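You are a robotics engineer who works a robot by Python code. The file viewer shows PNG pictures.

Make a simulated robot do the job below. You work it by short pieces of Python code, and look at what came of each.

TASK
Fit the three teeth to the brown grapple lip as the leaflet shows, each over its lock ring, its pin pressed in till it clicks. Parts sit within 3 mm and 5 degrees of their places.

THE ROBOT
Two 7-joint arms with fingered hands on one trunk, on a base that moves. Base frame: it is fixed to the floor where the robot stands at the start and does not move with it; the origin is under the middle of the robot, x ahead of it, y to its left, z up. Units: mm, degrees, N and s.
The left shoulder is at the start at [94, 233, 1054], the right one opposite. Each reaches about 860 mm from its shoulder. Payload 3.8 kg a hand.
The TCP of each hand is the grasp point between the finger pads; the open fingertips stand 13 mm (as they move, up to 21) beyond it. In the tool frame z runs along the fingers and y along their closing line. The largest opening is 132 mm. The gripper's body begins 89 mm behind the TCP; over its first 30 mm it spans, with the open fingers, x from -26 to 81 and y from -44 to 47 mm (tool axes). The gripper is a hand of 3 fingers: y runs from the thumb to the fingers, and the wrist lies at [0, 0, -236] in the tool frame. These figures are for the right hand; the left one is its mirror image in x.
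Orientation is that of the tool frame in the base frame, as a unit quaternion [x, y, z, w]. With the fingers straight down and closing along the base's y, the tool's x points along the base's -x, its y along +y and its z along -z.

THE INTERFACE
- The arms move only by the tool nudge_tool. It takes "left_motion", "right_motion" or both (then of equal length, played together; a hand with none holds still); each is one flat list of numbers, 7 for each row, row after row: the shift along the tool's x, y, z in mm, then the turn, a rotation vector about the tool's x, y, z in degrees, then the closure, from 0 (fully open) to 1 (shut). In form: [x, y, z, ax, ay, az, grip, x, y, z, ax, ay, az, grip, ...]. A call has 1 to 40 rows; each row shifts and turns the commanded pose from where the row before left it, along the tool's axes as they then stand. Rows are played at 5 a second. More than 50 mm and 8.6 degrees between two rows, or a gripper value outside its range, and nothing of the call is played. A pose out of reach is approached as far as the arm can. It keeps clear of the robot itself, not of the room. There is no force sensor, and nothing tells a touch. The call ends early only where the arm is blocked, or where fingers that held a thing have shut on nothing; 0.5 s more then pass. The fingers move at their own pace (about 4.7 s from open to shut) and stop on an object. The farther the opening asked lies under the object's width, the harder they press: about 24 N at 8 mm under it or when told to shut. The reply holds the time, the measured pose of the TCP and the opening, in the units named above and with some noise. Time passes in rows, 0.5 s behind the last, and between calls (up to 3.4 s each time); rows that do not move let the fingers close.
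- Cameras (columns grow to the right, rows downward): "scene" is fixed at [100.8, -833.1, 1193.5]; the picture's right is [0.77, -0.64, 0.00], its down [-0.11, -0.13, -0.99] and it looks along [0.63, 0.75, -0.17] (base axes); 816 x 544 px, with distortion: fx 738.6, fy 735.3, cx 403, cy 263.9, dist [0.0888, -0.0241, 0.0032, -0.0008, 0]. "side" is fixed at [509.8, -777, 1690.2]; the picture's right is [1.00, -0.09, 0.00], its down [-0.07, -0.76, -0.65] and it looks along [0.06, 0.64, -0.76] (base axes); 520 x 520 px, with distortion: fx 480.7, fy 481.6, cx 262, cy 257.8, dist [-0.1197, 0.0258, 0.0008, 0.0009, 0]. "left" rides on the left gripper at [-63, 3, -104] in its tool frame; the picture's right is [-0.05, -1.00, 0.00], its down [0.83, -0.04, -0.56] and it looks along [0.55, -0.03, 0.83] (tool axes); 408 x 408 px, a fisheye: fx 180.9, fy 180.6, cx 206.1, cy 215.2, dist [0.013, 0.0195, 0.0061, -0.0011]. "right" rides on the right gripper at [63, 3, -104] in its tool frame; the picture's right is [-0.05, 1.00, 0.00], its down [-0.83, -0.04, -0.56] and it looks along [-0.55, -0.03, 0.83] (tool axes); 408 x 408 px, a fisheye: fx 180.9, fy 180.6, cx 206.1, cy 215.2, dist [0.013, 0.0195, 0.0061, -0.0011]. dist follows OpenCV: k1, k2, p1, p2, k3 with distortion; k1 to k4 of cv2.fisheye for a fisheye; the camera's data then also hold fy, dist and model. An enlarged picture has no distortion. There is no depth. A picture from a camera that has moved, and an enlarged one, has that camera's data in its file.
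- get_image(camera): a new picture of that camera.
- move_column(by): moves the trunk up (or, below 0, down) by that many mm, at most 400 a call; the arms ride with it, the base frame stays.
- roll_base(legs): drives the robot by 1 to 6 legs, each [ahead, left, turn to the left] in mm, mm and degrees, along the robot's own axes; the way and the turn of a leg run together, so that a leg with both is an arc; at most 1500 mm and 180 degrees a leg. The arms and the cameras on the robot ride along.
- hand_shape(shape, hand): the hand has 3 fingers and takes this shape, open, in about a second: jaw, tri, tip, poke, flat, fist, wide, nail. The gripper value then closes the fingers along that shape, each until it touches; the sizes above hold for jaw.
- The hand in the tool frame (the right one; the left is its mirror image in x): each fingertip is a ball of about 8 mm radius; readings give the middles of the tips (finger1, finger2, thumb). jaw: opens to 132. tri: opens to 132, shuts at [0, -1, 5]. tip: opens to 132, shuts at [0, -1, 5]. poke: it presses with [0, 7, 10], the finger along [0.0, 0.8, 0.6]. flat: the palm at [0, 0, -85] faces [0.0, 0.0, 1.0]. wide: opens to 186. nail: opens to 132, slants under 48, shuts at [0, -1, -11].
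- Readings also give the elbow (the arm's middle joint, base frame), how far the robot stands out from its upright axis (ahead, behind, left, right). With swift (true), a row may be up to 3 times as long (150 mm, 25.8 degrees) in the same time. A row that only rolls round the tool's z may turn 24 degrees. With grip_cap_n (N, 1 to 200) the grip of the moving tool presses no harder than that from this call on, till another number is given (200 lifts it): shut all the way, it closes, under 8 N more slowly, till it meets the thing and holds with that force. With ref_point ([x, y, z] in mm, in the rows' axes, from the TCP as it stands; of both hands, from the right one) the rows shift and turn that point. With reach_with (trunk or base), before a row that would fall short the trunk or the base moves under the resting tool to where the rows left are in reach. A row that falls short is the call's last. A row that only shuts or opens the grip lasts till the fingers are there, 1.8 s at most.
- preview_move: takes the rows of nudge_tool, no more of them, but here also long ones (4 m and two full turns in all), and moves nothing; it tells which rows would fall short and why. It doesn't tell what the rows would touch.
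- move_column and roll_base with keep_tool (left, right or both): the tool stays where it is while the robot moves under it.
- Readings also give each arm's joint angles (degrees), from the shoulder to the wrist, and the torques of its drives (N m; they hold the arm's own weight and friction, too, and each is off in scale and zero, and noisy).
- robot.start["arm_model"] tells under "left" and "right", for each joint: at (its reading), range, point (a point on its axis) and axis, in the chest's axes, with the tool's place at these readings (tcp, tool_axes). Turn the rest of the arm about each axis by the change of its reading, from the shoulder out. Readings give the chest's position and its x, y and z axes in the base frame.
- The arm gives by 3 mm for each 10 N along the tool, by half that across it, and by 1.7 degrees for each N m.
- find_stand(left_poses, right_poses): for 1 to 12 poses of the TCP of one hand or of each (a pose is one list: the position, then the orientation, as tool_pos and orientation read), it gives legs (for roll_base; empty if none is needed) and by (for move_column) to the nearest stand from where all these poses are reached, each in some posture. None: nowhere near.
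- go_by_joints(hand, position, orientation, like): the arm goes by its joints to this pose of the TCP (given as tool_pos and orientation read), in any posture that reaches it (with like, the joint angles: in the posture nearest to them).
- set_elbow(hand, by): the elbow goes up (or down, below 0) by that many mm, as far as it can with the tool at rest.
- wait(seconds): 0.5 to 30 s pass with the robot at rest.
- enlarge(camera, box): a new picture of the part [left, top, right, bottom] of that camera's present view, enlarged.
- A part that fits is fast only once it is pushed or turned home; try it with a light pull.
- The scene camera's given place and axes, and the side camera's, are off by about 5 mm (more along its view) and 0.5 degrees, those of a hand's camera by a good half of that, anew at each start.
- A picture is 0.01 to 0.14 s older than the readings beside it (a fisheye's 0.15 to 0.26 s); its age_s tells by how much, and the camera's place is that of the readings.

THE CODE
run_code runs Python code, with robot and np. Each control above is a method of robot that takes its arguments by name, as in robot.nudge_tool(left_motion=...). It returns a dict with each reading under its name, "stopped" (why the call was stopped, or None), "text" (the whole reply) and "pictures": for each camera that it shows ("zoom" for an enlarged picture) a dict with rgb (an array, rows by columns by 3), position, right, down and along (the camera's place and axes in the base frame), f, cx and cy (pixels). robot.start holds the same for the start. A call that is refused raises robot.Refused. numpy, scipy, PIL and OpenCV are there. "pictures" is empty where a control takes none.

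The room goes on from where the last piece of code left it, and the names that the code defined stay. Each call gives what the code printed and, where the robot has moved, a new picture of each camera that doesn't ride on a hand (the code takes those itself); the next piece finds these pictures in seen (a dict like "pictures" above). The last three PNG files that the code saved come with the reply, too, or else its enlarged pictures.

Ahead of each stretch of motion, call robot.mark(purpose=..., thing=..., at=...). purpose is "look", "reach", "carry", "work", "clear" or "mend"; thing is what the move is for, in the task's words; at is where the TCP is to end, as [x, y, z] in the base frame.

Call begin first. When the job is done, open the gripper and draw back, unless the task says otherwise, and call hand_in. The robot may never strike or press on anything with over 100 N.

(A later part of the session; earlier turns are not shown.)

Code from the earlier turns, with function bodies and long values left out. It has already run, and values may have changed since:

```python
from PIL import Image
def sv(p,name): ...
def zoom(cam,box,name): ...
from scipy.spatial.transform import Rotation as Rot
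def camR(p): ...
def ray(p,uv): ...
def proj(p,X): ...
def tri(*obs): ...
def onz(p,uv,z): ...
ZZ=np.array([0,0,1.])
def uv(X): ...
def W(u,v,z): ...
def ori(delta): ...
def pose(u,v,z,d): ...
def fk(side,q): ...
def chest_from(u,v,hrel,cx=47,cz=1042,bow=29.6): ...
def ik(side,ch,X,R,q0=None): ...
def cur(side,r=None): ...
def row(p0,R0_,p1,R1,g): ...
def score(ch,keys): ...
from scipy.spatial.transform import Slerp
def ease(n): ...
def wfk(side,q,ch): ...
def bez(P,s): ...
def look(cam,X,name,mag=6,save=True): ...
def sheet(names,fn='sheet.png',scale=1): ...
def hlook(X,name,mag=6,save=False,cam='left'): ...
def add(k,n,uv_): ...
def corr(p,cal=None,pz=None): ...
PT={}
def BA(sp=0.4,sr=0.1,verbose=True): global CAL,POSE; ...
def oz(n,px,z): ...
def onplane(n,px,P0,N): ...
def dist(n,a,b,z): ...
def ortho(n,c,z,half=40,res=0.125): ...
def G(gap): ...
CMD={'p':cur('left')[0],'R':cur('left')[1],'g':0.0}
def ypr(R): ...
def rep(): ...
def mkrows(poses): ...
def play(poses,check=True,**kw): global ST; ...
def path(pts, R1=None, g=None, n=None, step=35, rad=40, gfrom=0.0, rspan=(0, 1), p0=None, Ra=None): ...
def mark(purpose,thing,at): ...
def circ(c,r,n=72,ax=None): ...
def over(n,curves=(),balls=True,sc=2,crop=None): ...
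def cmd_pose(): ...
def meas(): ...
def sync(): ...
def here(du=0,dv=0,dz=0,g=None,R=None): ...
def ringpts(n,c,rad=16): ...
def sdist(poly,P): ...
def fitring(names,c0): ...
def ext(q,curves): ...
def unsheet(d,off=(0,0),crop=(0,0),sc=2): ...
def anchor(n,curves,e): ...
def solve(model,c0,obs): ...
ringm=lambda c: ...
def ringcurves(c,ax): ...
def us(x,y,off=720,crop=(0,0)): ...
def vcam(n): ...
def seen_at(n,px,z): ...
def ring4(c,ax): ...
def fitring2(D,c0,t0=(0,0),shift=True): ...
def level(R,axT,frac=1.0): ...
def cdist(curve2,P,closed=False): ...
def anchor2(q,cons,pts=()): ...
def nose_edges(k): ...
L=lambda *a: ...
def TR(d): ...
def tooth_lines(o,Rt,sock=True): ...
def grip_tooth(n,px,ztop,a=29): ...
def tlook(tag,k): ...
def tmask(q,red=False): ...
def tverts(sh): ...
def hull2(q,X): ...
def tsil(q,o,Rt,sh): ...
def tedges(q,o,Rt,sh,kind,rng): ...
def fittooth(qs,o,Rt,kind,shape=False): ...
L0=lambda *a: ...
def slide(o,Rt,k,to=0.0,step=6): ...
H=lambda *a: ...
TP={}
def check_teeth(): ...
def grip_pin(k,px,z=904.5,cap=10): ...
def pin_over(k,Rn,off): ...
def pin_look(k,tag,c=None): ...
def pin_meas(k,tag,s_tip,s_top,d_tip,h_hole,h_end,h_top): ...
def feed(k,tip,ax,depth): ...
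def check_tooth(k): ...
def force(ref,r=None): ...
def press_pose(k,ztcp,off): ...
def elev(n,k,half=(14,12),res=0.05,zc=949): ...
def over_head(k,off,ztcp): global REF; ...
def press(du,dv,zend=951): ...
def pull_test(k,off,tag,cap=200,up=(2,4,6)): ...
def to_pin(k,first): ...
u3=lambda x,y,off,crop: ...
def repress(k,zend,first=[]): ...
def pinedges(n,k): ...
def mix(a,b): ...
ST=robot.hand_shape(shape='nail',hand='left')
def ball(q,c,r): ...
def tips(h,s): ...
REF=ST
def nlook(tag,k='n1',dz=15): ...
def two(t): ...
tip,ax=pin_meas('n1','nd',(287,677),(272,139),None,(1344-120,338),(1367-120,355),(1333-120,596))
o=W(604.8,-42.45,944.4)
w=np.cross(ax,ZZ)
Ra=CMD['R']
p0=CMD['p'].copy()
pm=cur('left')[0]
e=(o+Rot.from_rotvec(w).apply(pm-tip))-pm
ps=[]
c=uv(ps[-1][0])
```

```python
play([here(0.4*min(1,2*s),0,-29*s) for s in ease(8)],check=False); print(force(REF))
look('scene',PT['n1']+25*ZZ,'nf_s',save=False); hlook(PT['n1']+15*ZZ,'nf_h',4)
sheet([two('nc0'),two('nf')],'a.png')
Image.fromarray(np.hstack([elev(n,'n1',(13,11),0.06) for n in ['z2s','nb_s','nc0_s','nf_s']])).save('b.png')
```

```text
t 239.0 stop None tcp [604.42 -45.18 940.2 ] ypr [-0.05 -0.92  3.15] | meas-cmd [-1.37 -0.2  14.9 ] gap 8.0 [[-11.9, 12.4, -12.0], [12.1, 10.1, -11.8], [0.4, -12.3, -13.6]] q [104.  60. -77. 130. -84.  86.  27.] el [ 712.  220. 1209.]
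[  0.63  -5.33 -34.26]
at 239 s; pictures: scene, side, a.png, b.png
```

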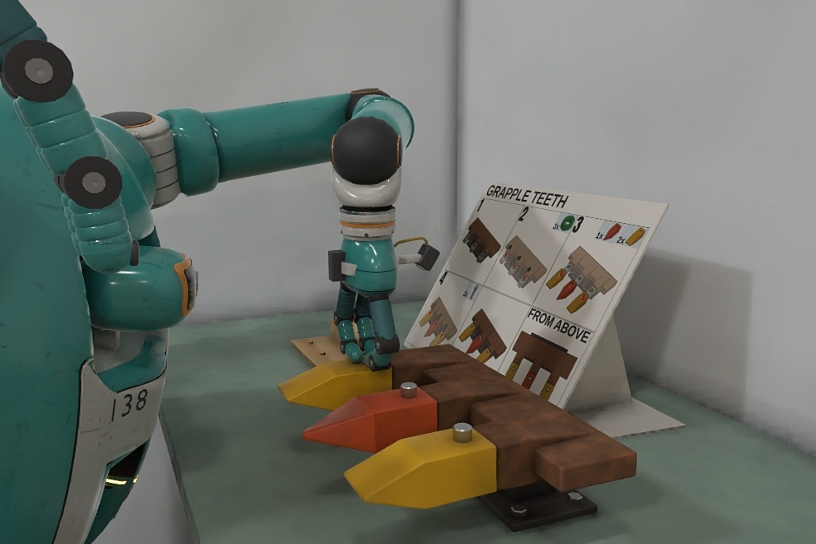

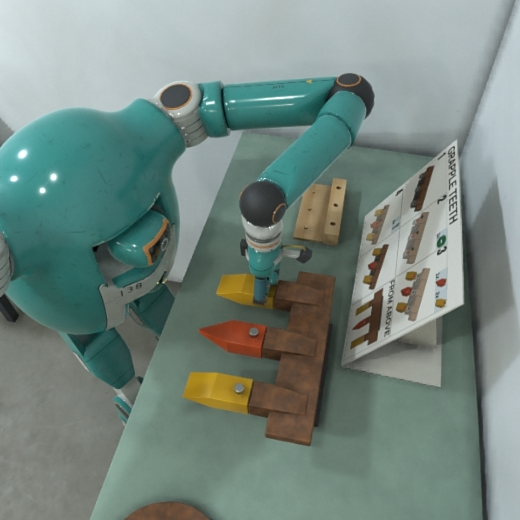

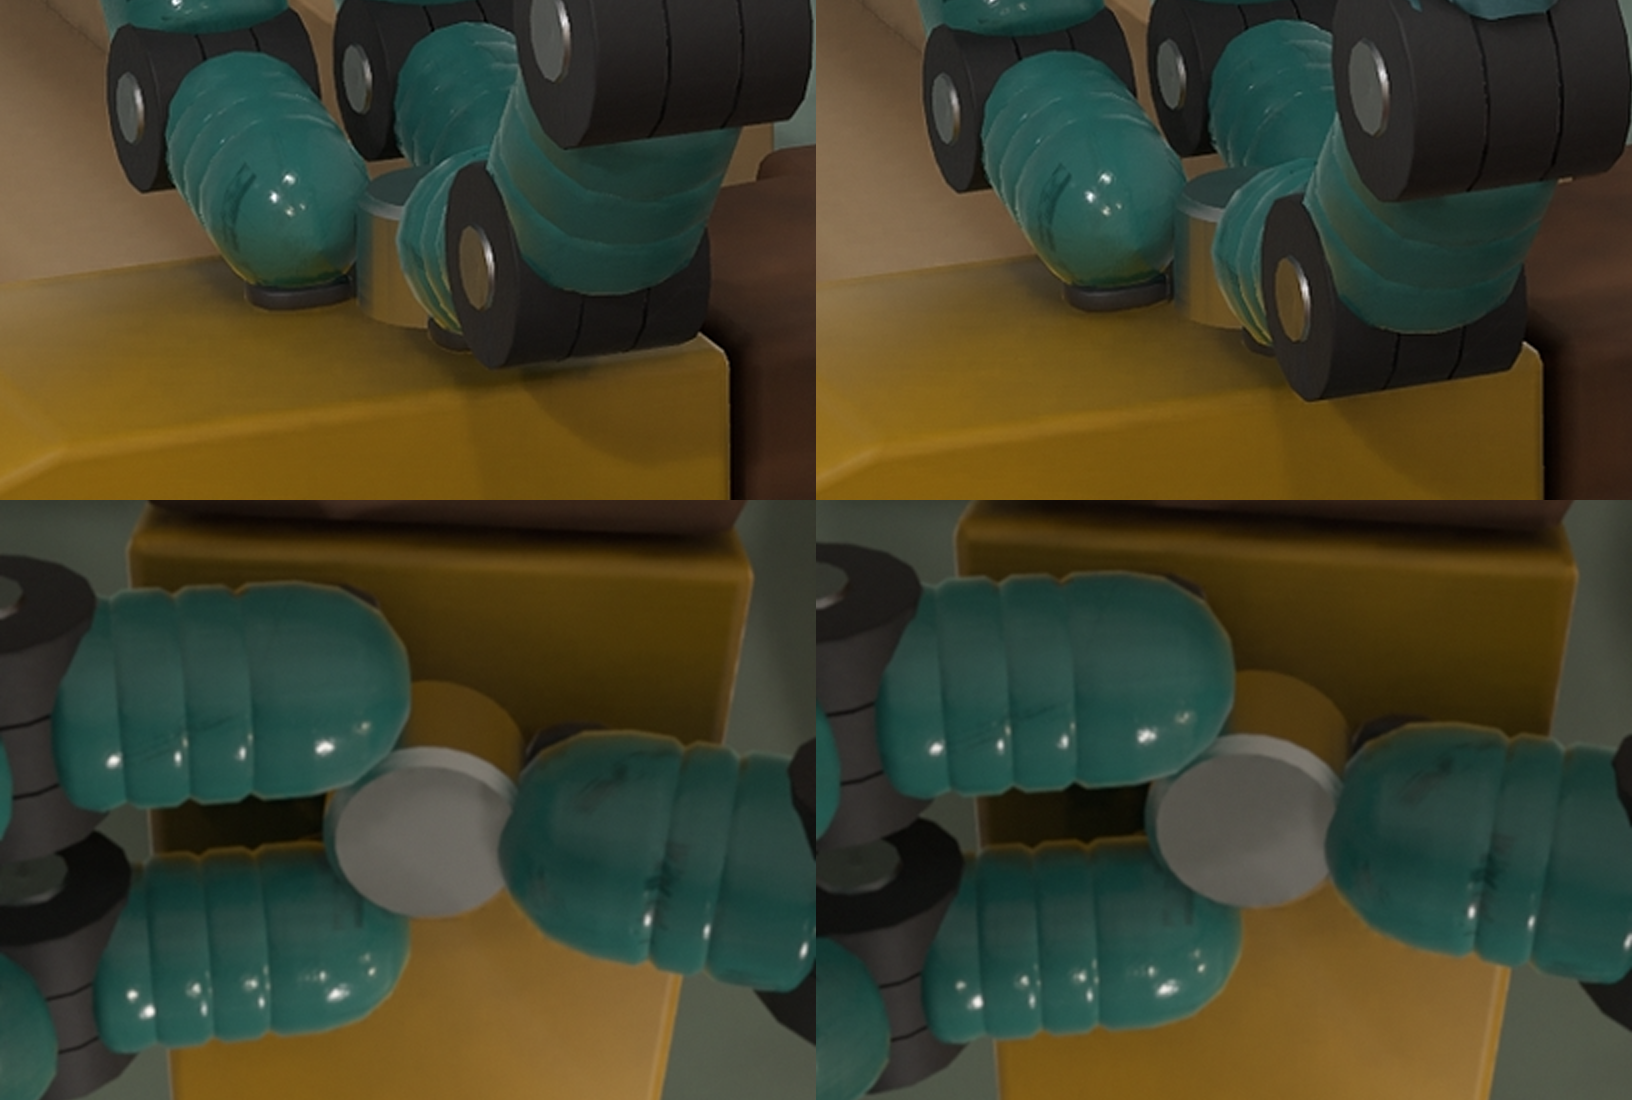

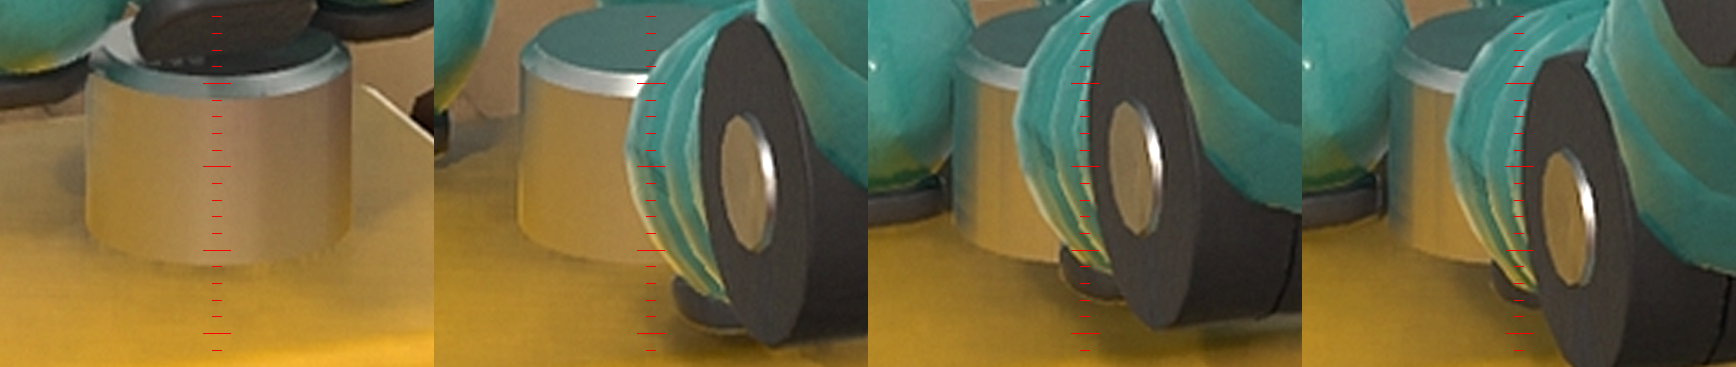

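```python
c=uv(CMD['p']); mark('work','pin',(c[0],c[1],942))
dz=942.0-c[2]
play([here(0,0,dz*s) for s in ease(5)],check=False); print(force(REF))
look('scene',PT['n1']+25*ZZ,'ng_s',save=False); hlook(PT['n1']+15*ZZ,'ng_h',4)
sheet([two('nc1'),two('ng')],'a.png')
def lft(n): return elev(n,'n1',(13,11),0.035)[:,60:420]
Image.fromarray(np.hstack([lft(n) for n in ['nc0_s','nc1_s','nc2_s','nf_s','ng_s']])).save('b.png')
```

```text
t 240.5 stop None tcp [603.72 -43.93 942.6 ] ypr [-0.04 -0.6   3.69] | meas-cmd [-2.07  1.05  0.6 ] gap 3.5 [[-11.9, 11.0, -9.7], [11.9, 9.6, -10.4], [-0.3, -12.6, -12.4]] q [104.  60. -77. 130. -83.  87.  27.] el [ 708.  221. 1208.]
[0.6  0.19 3.45]
at 240 s; pictures: scene, side, a.png, b.png
```

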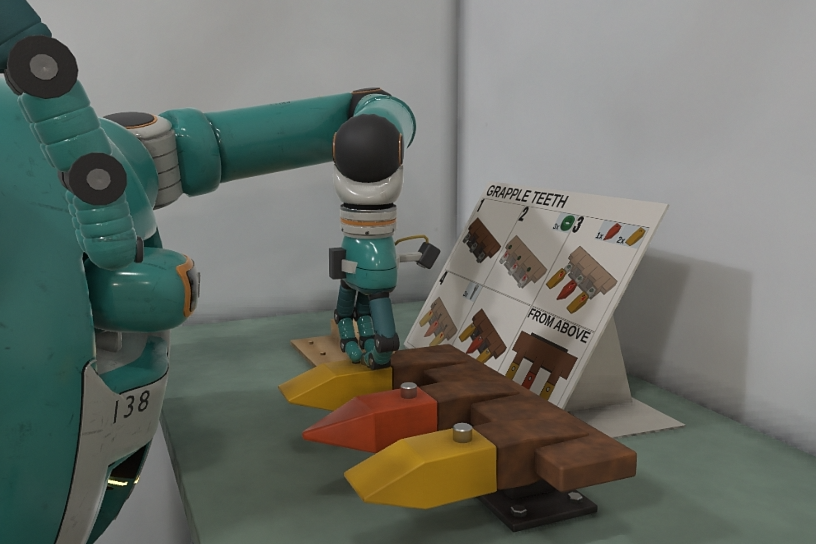

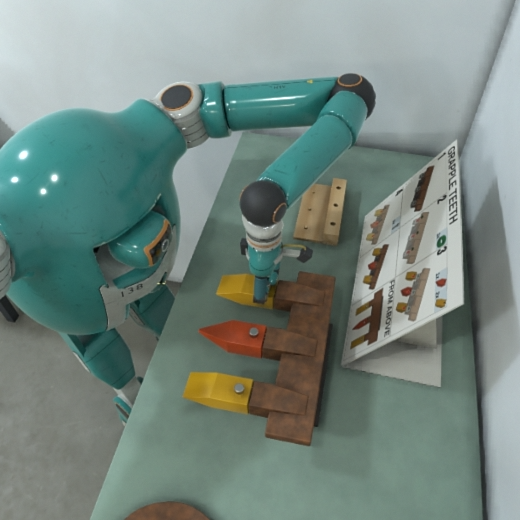

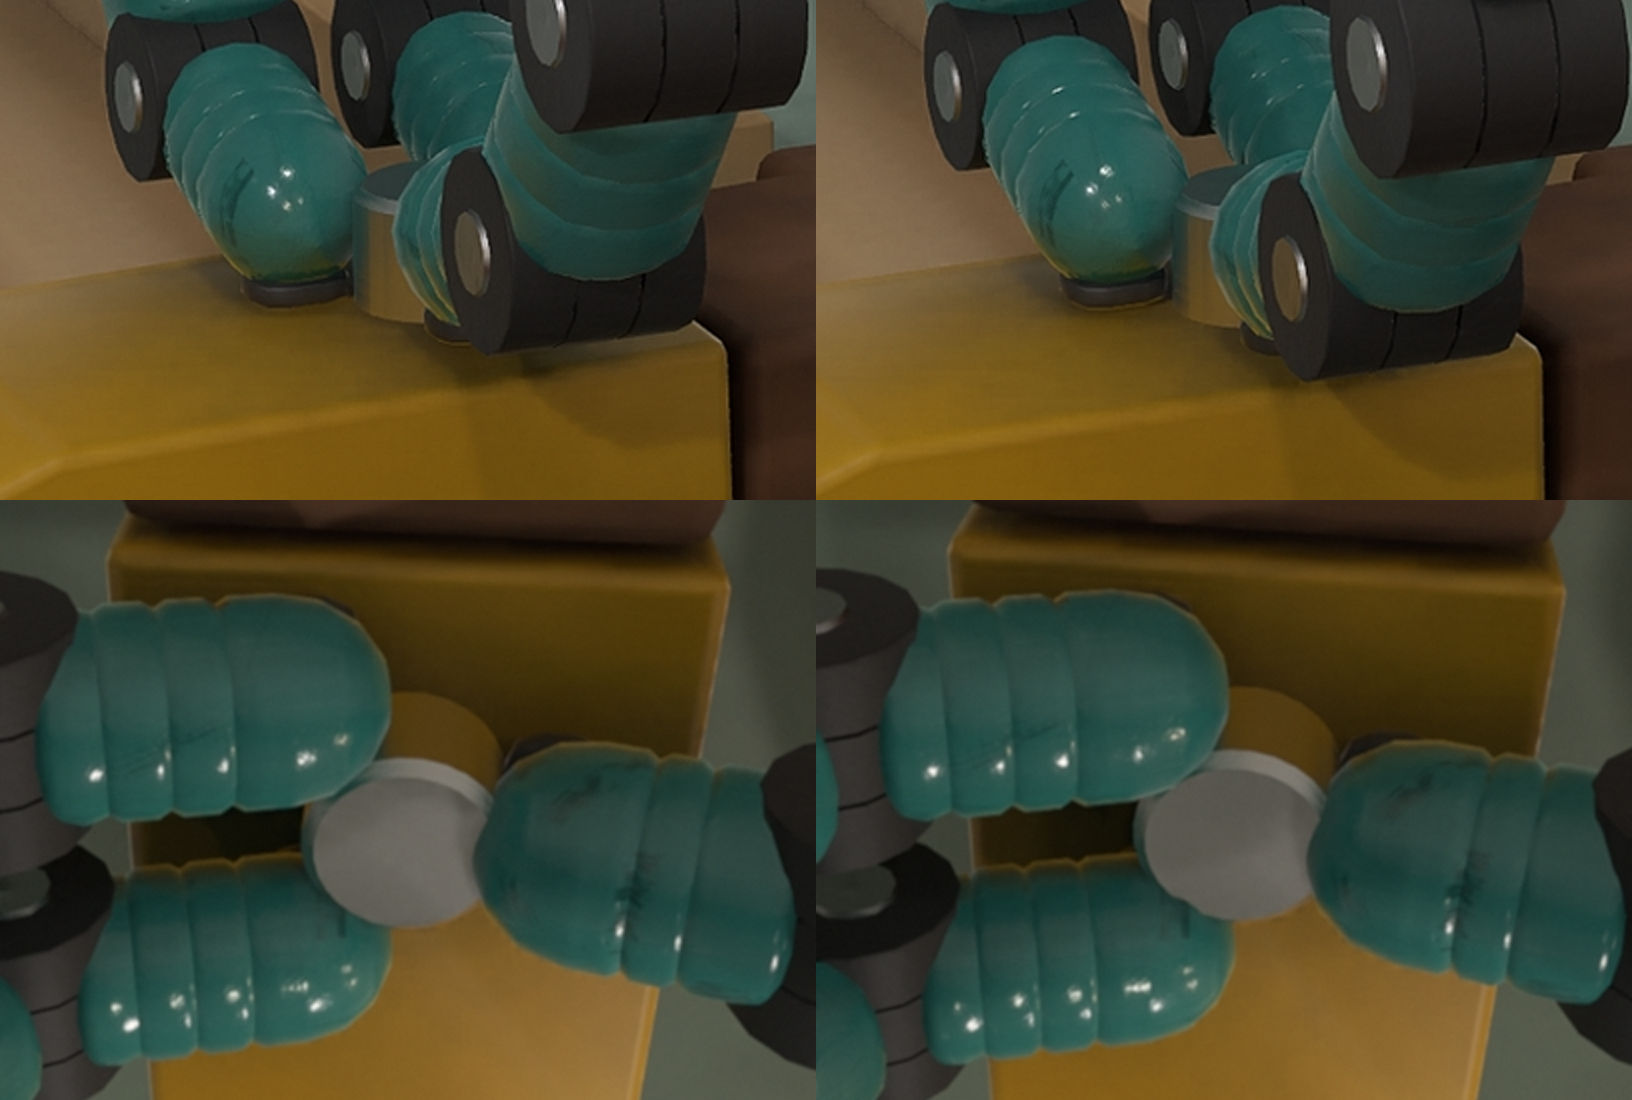

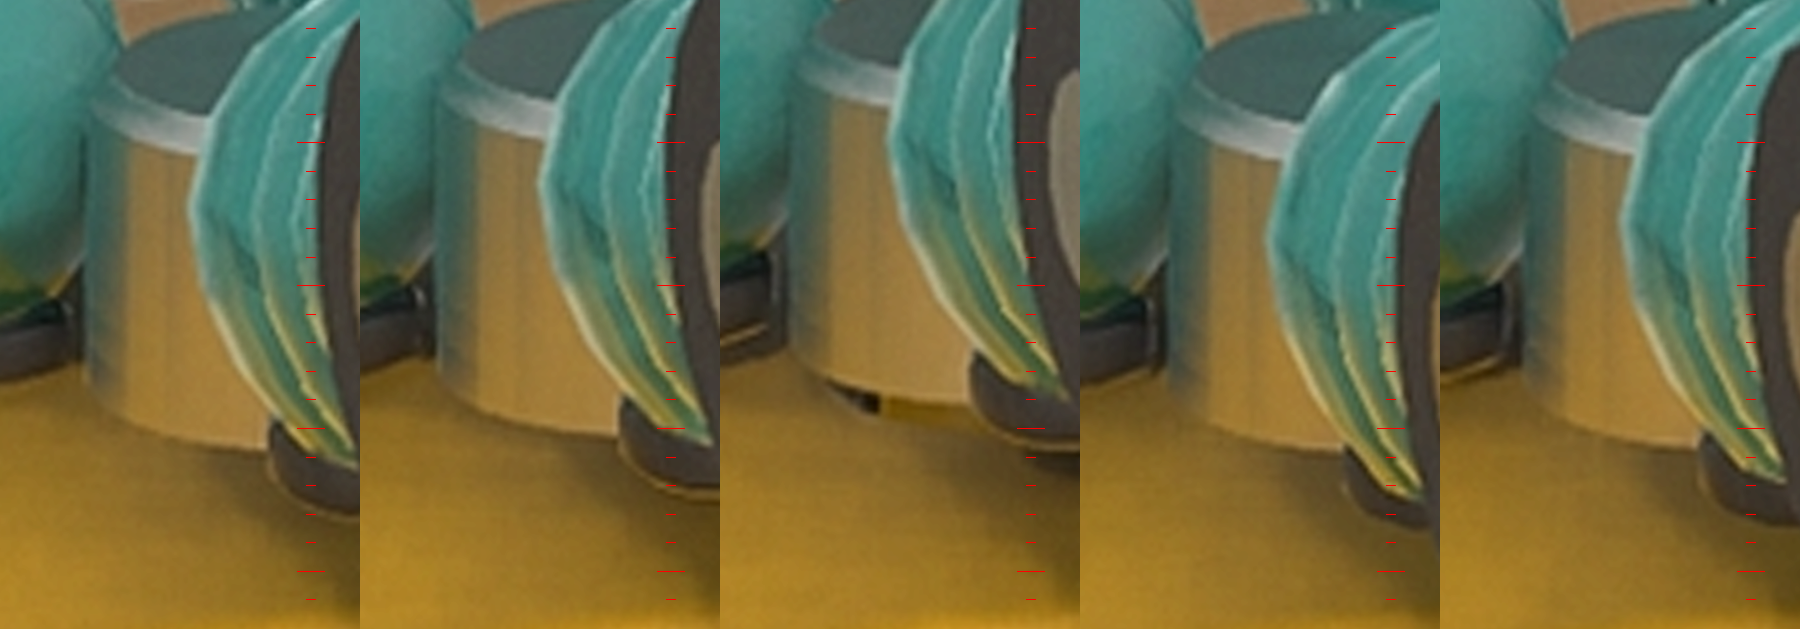

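```python
play([here(0,0,2),here(0,0,4)],check=False); print(force(REF))
look('scene',PT['n1']+25*ZZ,'nh_s',save=False)
Image.fromarray(np.hstack([lft(n) for n in ['nc1_s','nc2_s','nf_s','ng_s','nh_s']])).save('b.png')
```

```text
t 241.2 stop None tcp [604.09 -42.77 945.1 ] ypr [-0.03 -0.38  3.65] | meas-cmd [-1.7   2.21 -0.9 ] gap 1.9 [[-11.5, 10.8, -9.3], [11.9, 9.6, -10.4], [0.1, -12.3, -11.3]] q [104.  60. -77. 130. -82.  87.  27.] el [ 710.  219. 1210.]
[ 2.59  0.61 13.48]
at 241 s; pictures: scene, side, b.png
```

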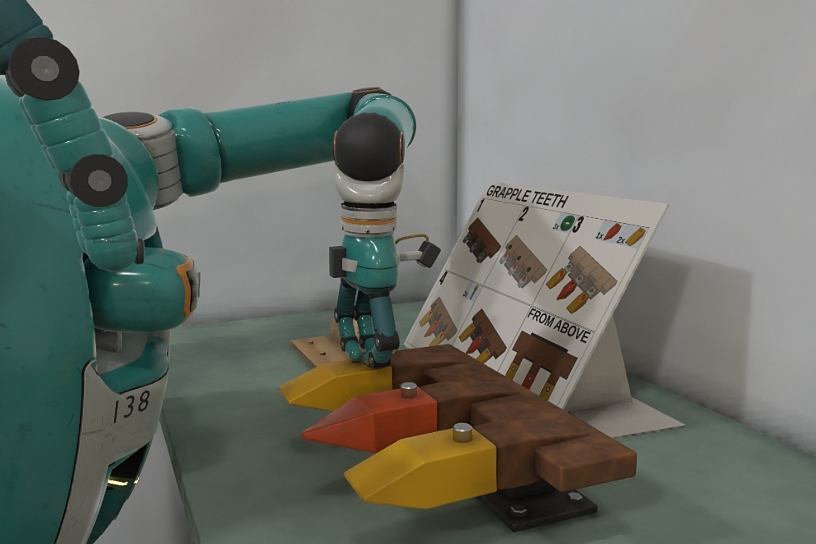

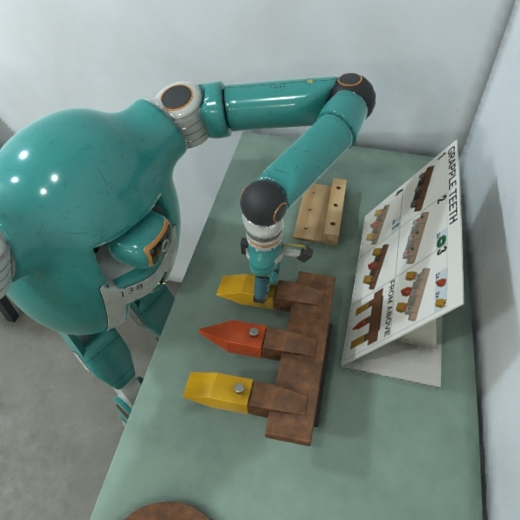

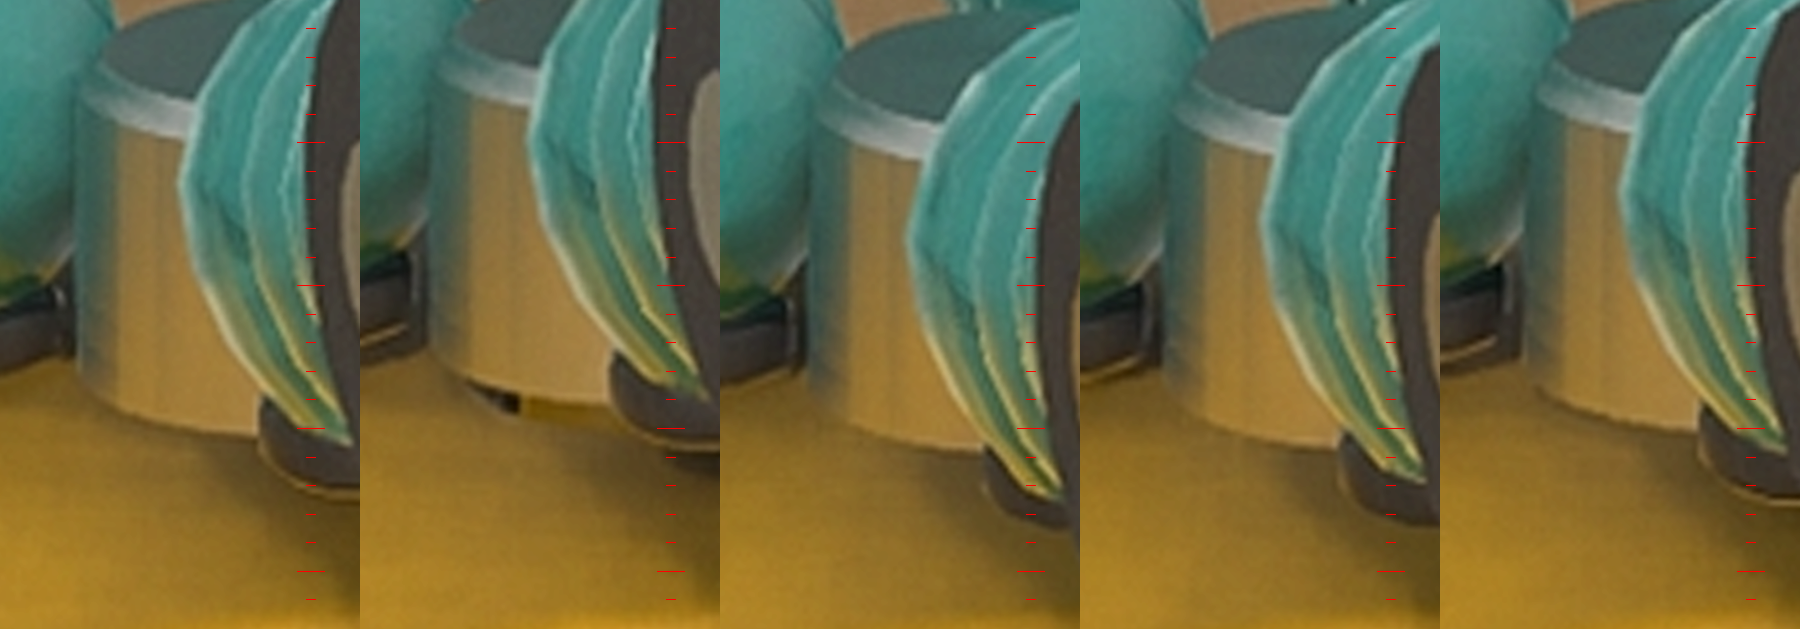

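```python
sheet(['c2_tray','c2_n1'],'a.png'); sheet(['i1_s','i3_s'],'b.png'); sheet(['u3_s','w1_s'],'c.png')
```

```text
at 241 s; pictures: a.png, b.png, c.png
```

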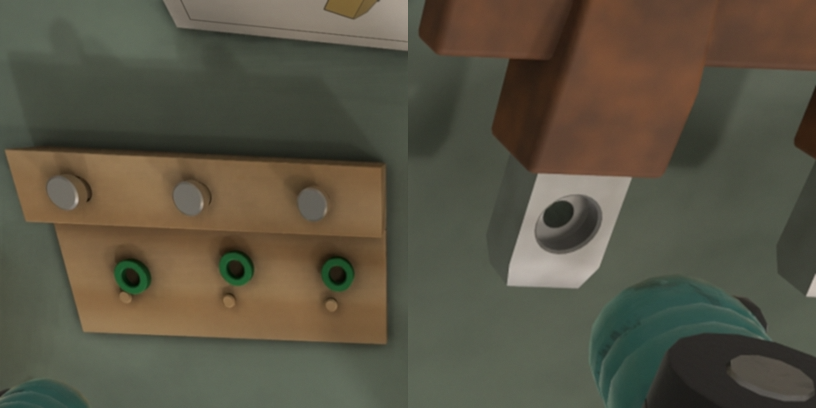

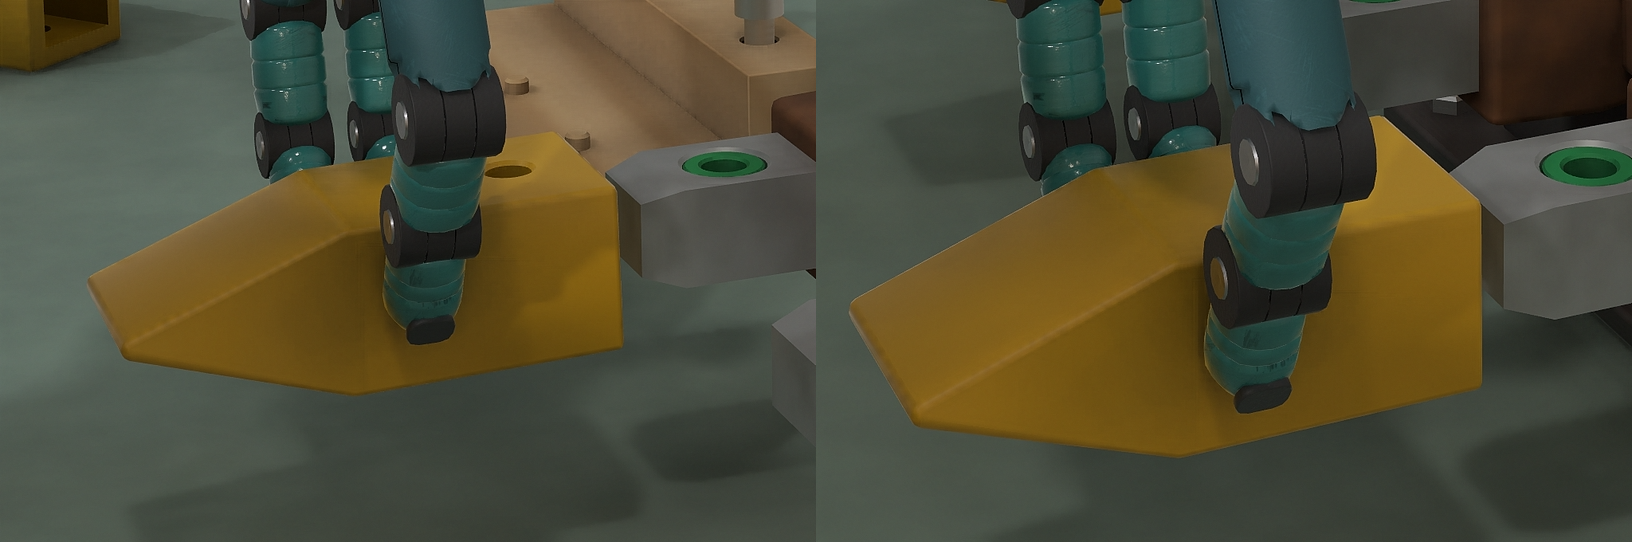

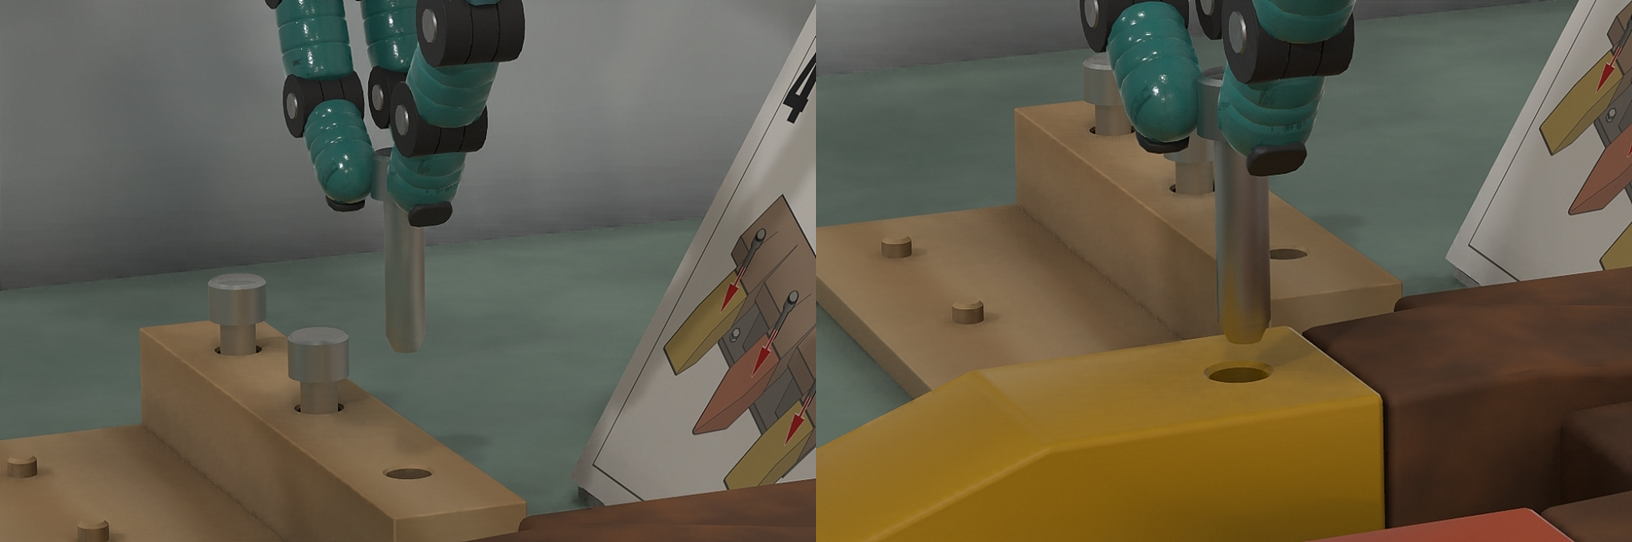

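```python
play([here(-0.3,0,1.5),here(-0.6,0,3)],check=False); print(force(REF))
look('scene',PT['n1']+25*ZZ,'ni_s',save=False)
Image.fromarray(np.hstack([lft(n) for n in ['nc2_s','nf_s','ng_s','nh_s','ni_s']])).save('b.png')
```

```text
t 241.9 stop None tcp [604.74 -43.51 946.6 ] ypr [ 0.08 -0.49  3.67] | meas-cmd [-0.45  1.47 -2.4 ] gap 1.1 [[-11.5, 10.8, -9.3], [12.8, 8.8, -8.9], [0.0, -12.7, -10.1]] q [104.  60. -76. 130. -82.  87.  27.] el [ 706.  217. 1216.]
[ 0.65 -0.24 15.79]
at 242 s; pictures: scene, side, b.png
```

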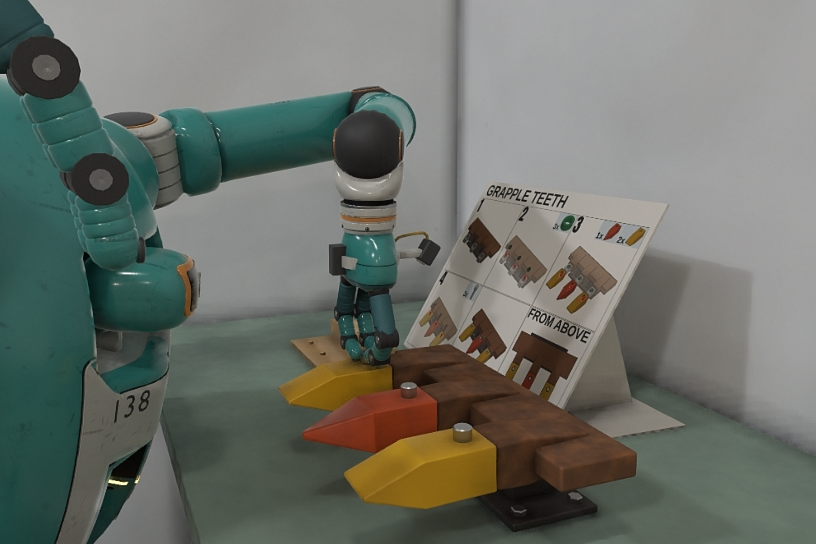

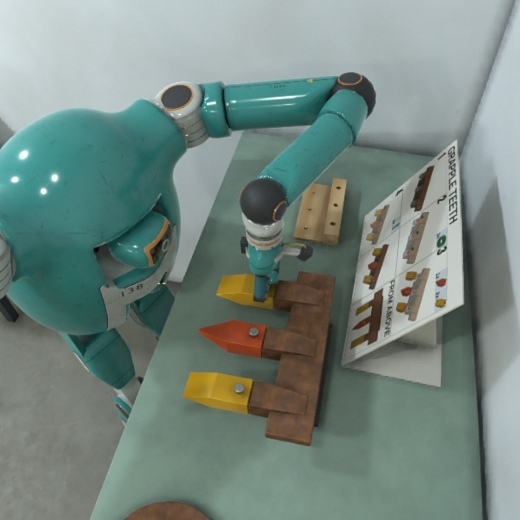

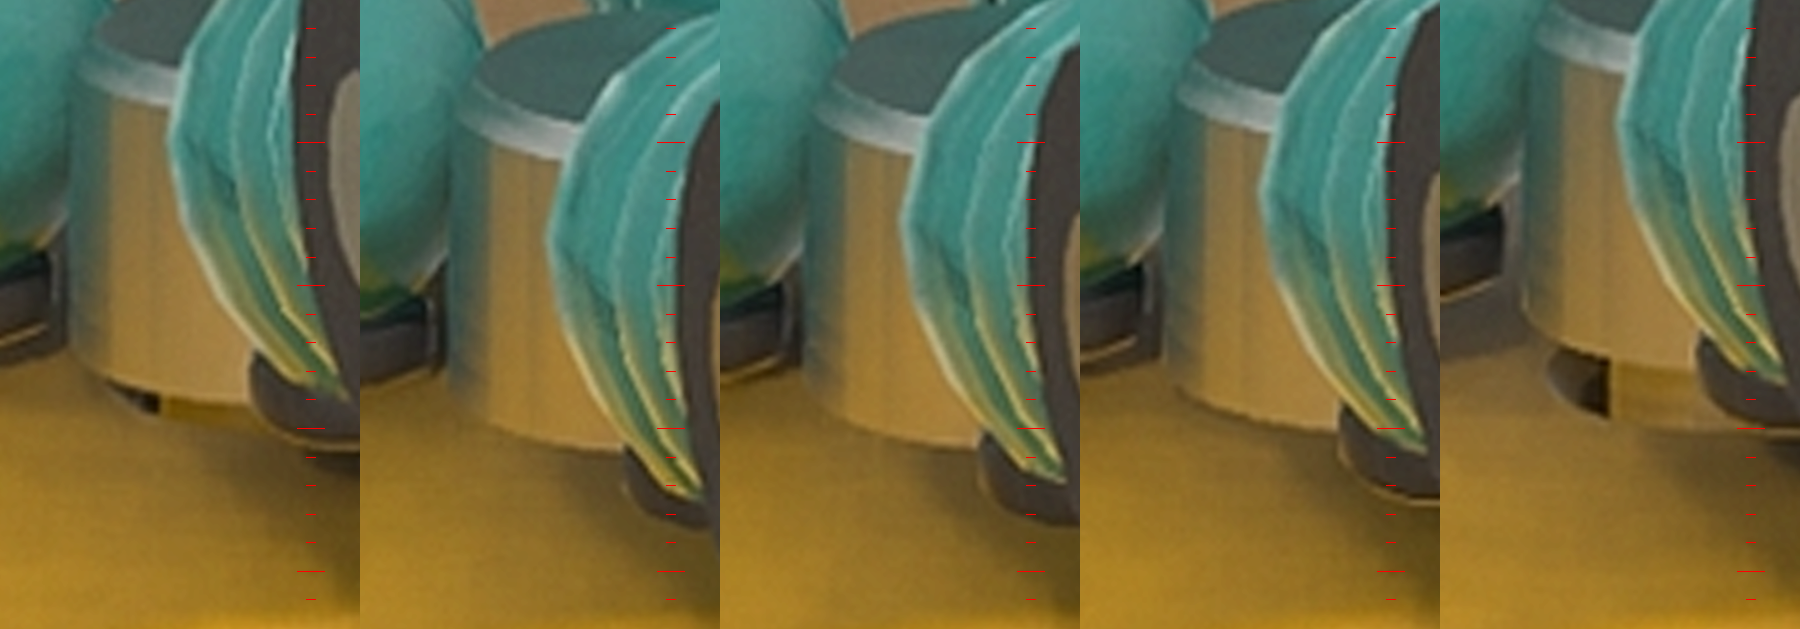

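```python
c=uv(CMD['p']); mark('mend','pin',(c[0],c[1],990))
play([here(0,0,(990-c[2])*s) for s in ease(8)],check=False); print(force(REF))
look('scene',PT['n1']+40*ZZ,'nj_s',save=False); look('side',PT['n1']+25*ZZ,'nj_d',save=False); hlook(PT['n1']+35*ZZ,'nj_h',4)
sheet([over('nj_s',[],False,crop=(280,50,540,480)),over('nj_d',[],False,crop=(170,110,350,420)),over('nj_h',[],False,crop=(40,0,370,408))],'a.png')
```

```text
t 243.8 stop None tcp [604.08 -43.4  989.6 ] ypr [-0.04 -0.62  3.57] | meas-cmd [-1.11  1.58 -0.4 ] gap 1.9 [[-11.5, 10.8, -9.3], [11.4, 9.0, -9.4], [1.1, -12.0, -12.7]] q [108.  62. -72. 129. -75.  91.  26.] el [ 706.  222. 1233.]
[0.44 0.48 4.04]
at 244 s; pictures: scene, side, a.png
```

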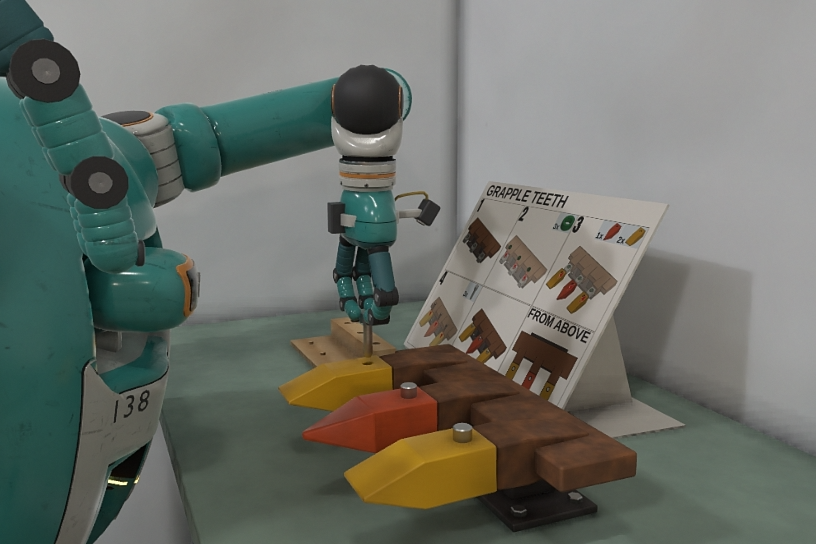

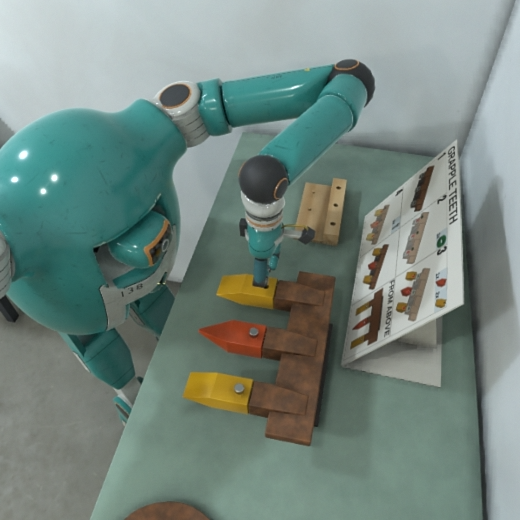

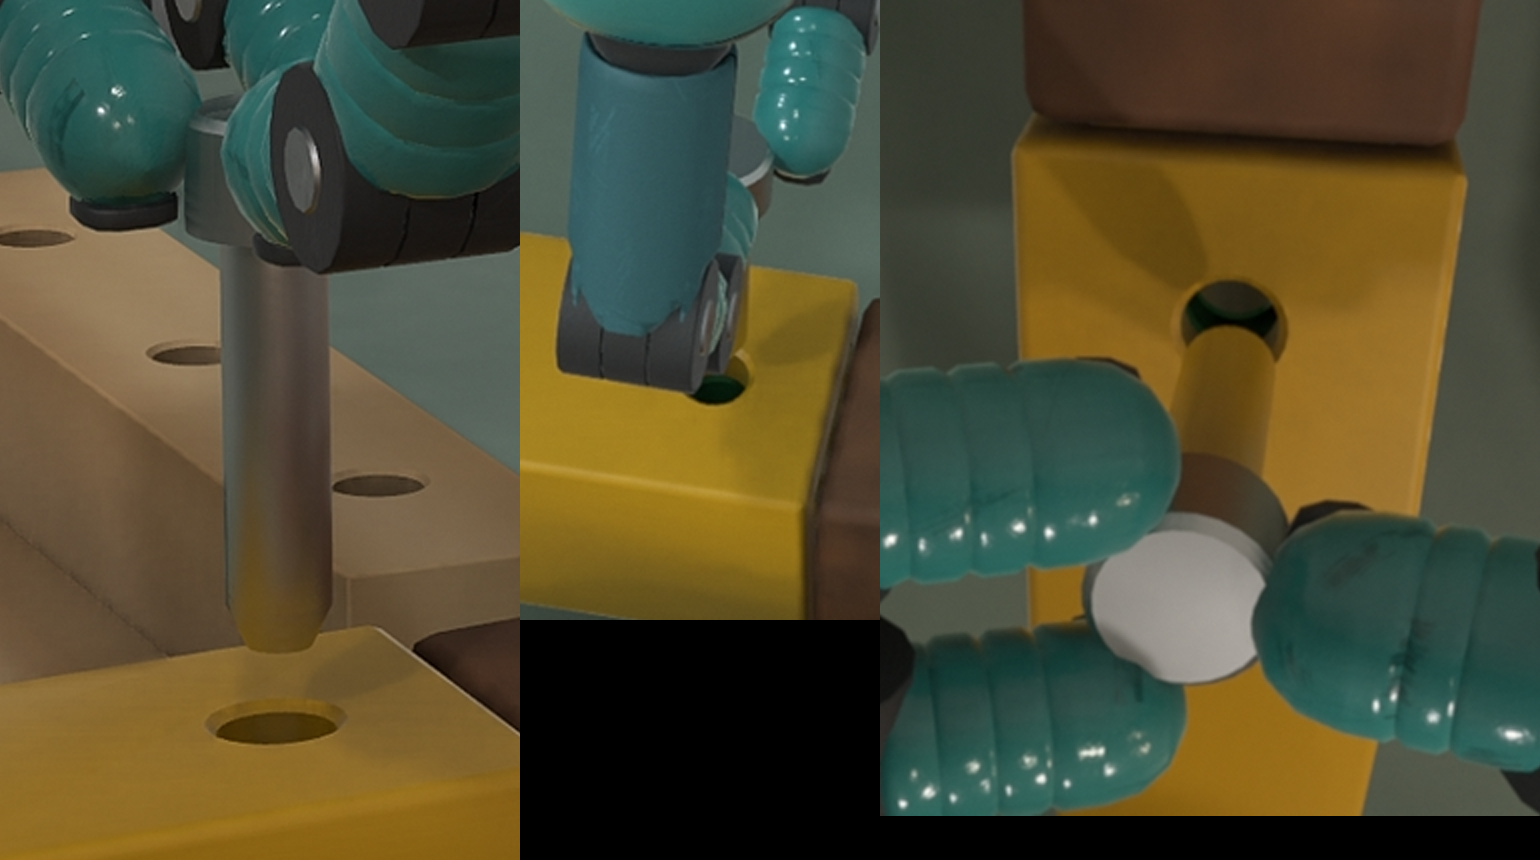

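```python
tip,ax=pin_meas('n1','nj',(279,641),(270,110),None,(1229,325),(1228,365),(1181,607))
print(uv(tip),uv(tip+50.2*ax),uv(CMD['p']))
q=corr('nj_s'); print(proj(q,TP['n1'][0])[0], us(277,720,0,(280,50)), proj(q,PT['n1']+7.9*ZZ)[0])
```

```text
cam shift [-1.56 -0.08  0.65] res [-0.    0.17]
tip-hole [ 0.82 -0.58  8.49] lean [0.43 1.48] res [ 0.03  0.3   0.03 -0.86 -0.11 -0.03  0.03  0.15]
[604.43 -43.41 952.47] [ 604.81  -42.12 1002.66] [605.19 -44.98 990.  ]
[414.61 414.8 ] (418.25, 409.75) [421.99 410.97]
at 244 s; pictures: none, as the robot has not moved
```

```python
o=W(604.9,-42.45,952.47); w=np.cross(ax,ZZ)*0.8; Ra=CMD['R']; p0=CMD['p'].copy(); pm=cur('left')[0]
e=(o+Rot.from_rotvec(w).apply(pm-tip))-pm; e[2]=0; print(uv(e),np.degrees(uv(w)))
REF=ST
ps=[(p0+e*f+z*ZZ,Rot.from_rotvec(w*f)*Ra,1.0) for f,z in [(0.5,-2),(1,-6),(1,-11),(1,-16),(1,-21),(1,-26),(1,-31),(1,-36),(1,-40)]]
mark('mend','pin',uv(ps[-1][0]))
play(ps,check=False); F=force(REF); print(F)
look('scene',PT['n1']+25*ZZ,'nk_s',save=False)
if -F[2]<20:
    g=G(20); p0=CMD['p'].copy(); pp=W(605.6,-42.2,971); sl=Slerp([0,1],Rot.concatenate([CMD['R'],ori(0)]))
    mark('mend','pin',(605.6,-42.2,951))
    play([here(0,0,4,g),here(0,0,5,g),here(0,0,9,g),(p0+(pp-p0)*[.4,.4,.75],sl(0.5),g),(pp,ori(0),g),(pp,ori(0),1.0)],check=False); REF=ST
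look('scene',PT['n1']+25*ZZ,'nl_s',save=False); hlook(PT['n1']+30*ZZ,'nl_h',4)
sheet([over('nk_s',[],False,crop=(280,50,580,430)),over('nl_s',[],False,crop=(280,50,580,430)),over('nl_h',[],False,crop=(60,0,350,408))],'a.png')
```

```text
[0.25 0.2  0.  ] [ 1.18 -0.34  0.  ]
t 246.1 stop None tcp [604.98 -44.27 957.9 ] ypr [-0.06 -1.1   4.22] | meas-cmd [-0.46  0.51  7.9 ] gap 5.6 [[-12.0, 11.7, -10.2], [11.6, 10.7, -11.1], [0.2, -12.2, -13.4]] q [106.  60. -76. 130. -81.  88.  27.] el [ 710.  216. 1220.]
[  0.16   0.62 -15.77]
t 248.9 stop None tcp [603.94 -39.88 970.4 ] ypr [-0.01 -0.19  0.26] | meas-cmd [-1.66  2.32 -0.6 ] gap 0.2 [[-11.7, 3.1, -11.0], [11.8, 2.9, -11.4], [0.3, -7.0, -12.3]] q [106.  65. -73. 132. -79.  86.  25.] el [ 702.  239. 1224.]
at 249 s; pictures: scene, side, a.png
```

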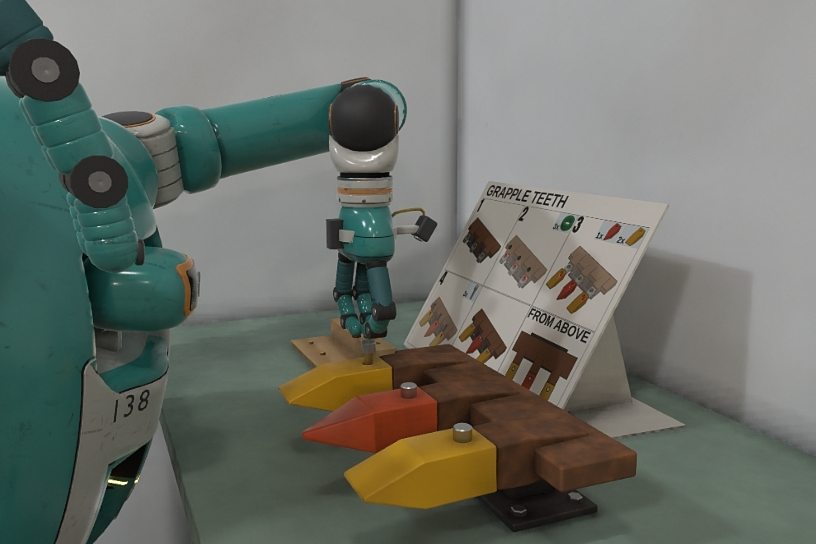

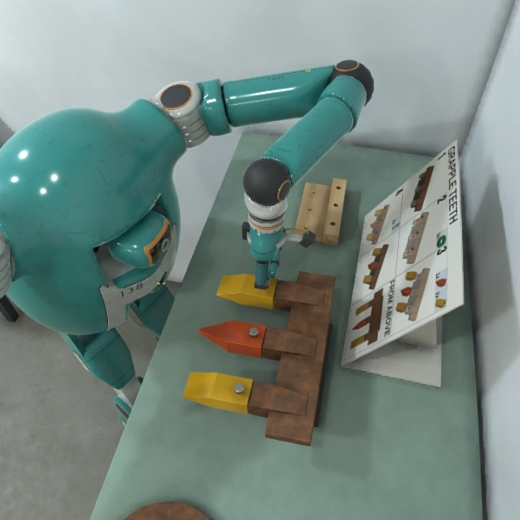

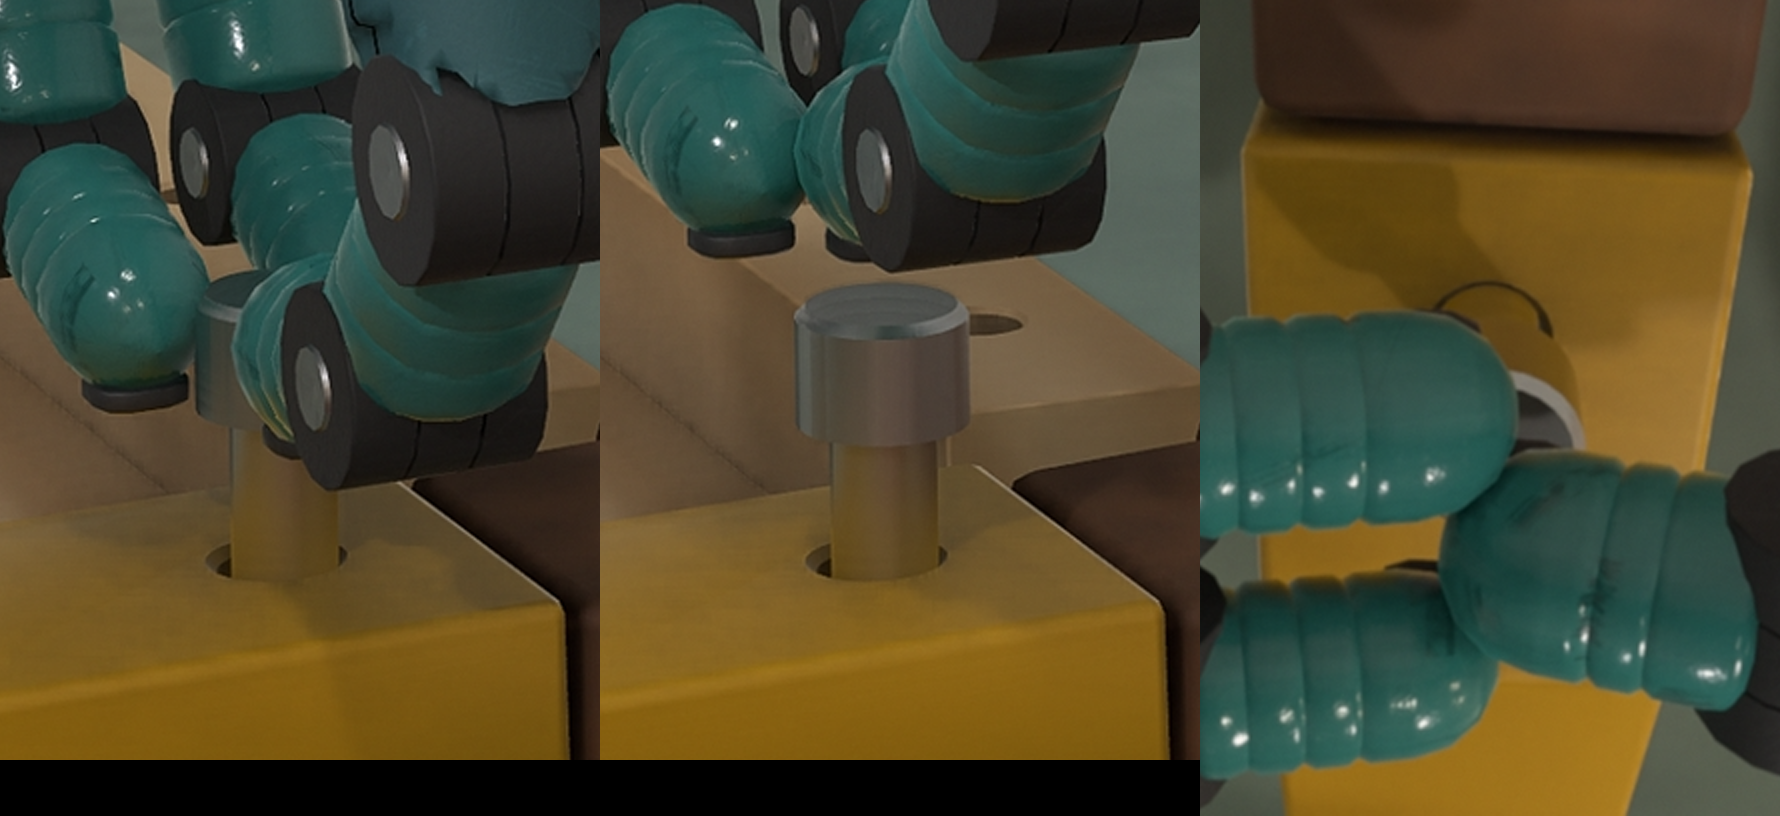

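```python
mark('work','pin',(606,-42.2,951))
press(0.5,0.3,zend=935)
look('scene',PT['n1']+20*ZZ,'nm_s',save=False)
sheet([elev('z2s','n1',(13,11),0.05),elev('nm_s','n1',(13,11),0.05),'nm_s'],'a.png')
```

```text
t 251.1 stop None tcp [603.87 -40.01 947.  ] ypr [-0.   -0.31 -0.53] | meas-cmd [-2.23  1.89 12.  ] gap 0.2 [[-12.6, -0.1, -16.3], [11.9, 0.5, -16.0], [-0.7, -1.8, -16.1]] q [102.  64. -75. 133. -84.  84.  26.] el [ 704.  244. 1208.]
[ -0.05  -5.49 -27.9 ]
at 251 s; pictures: scene, side, a.png
```

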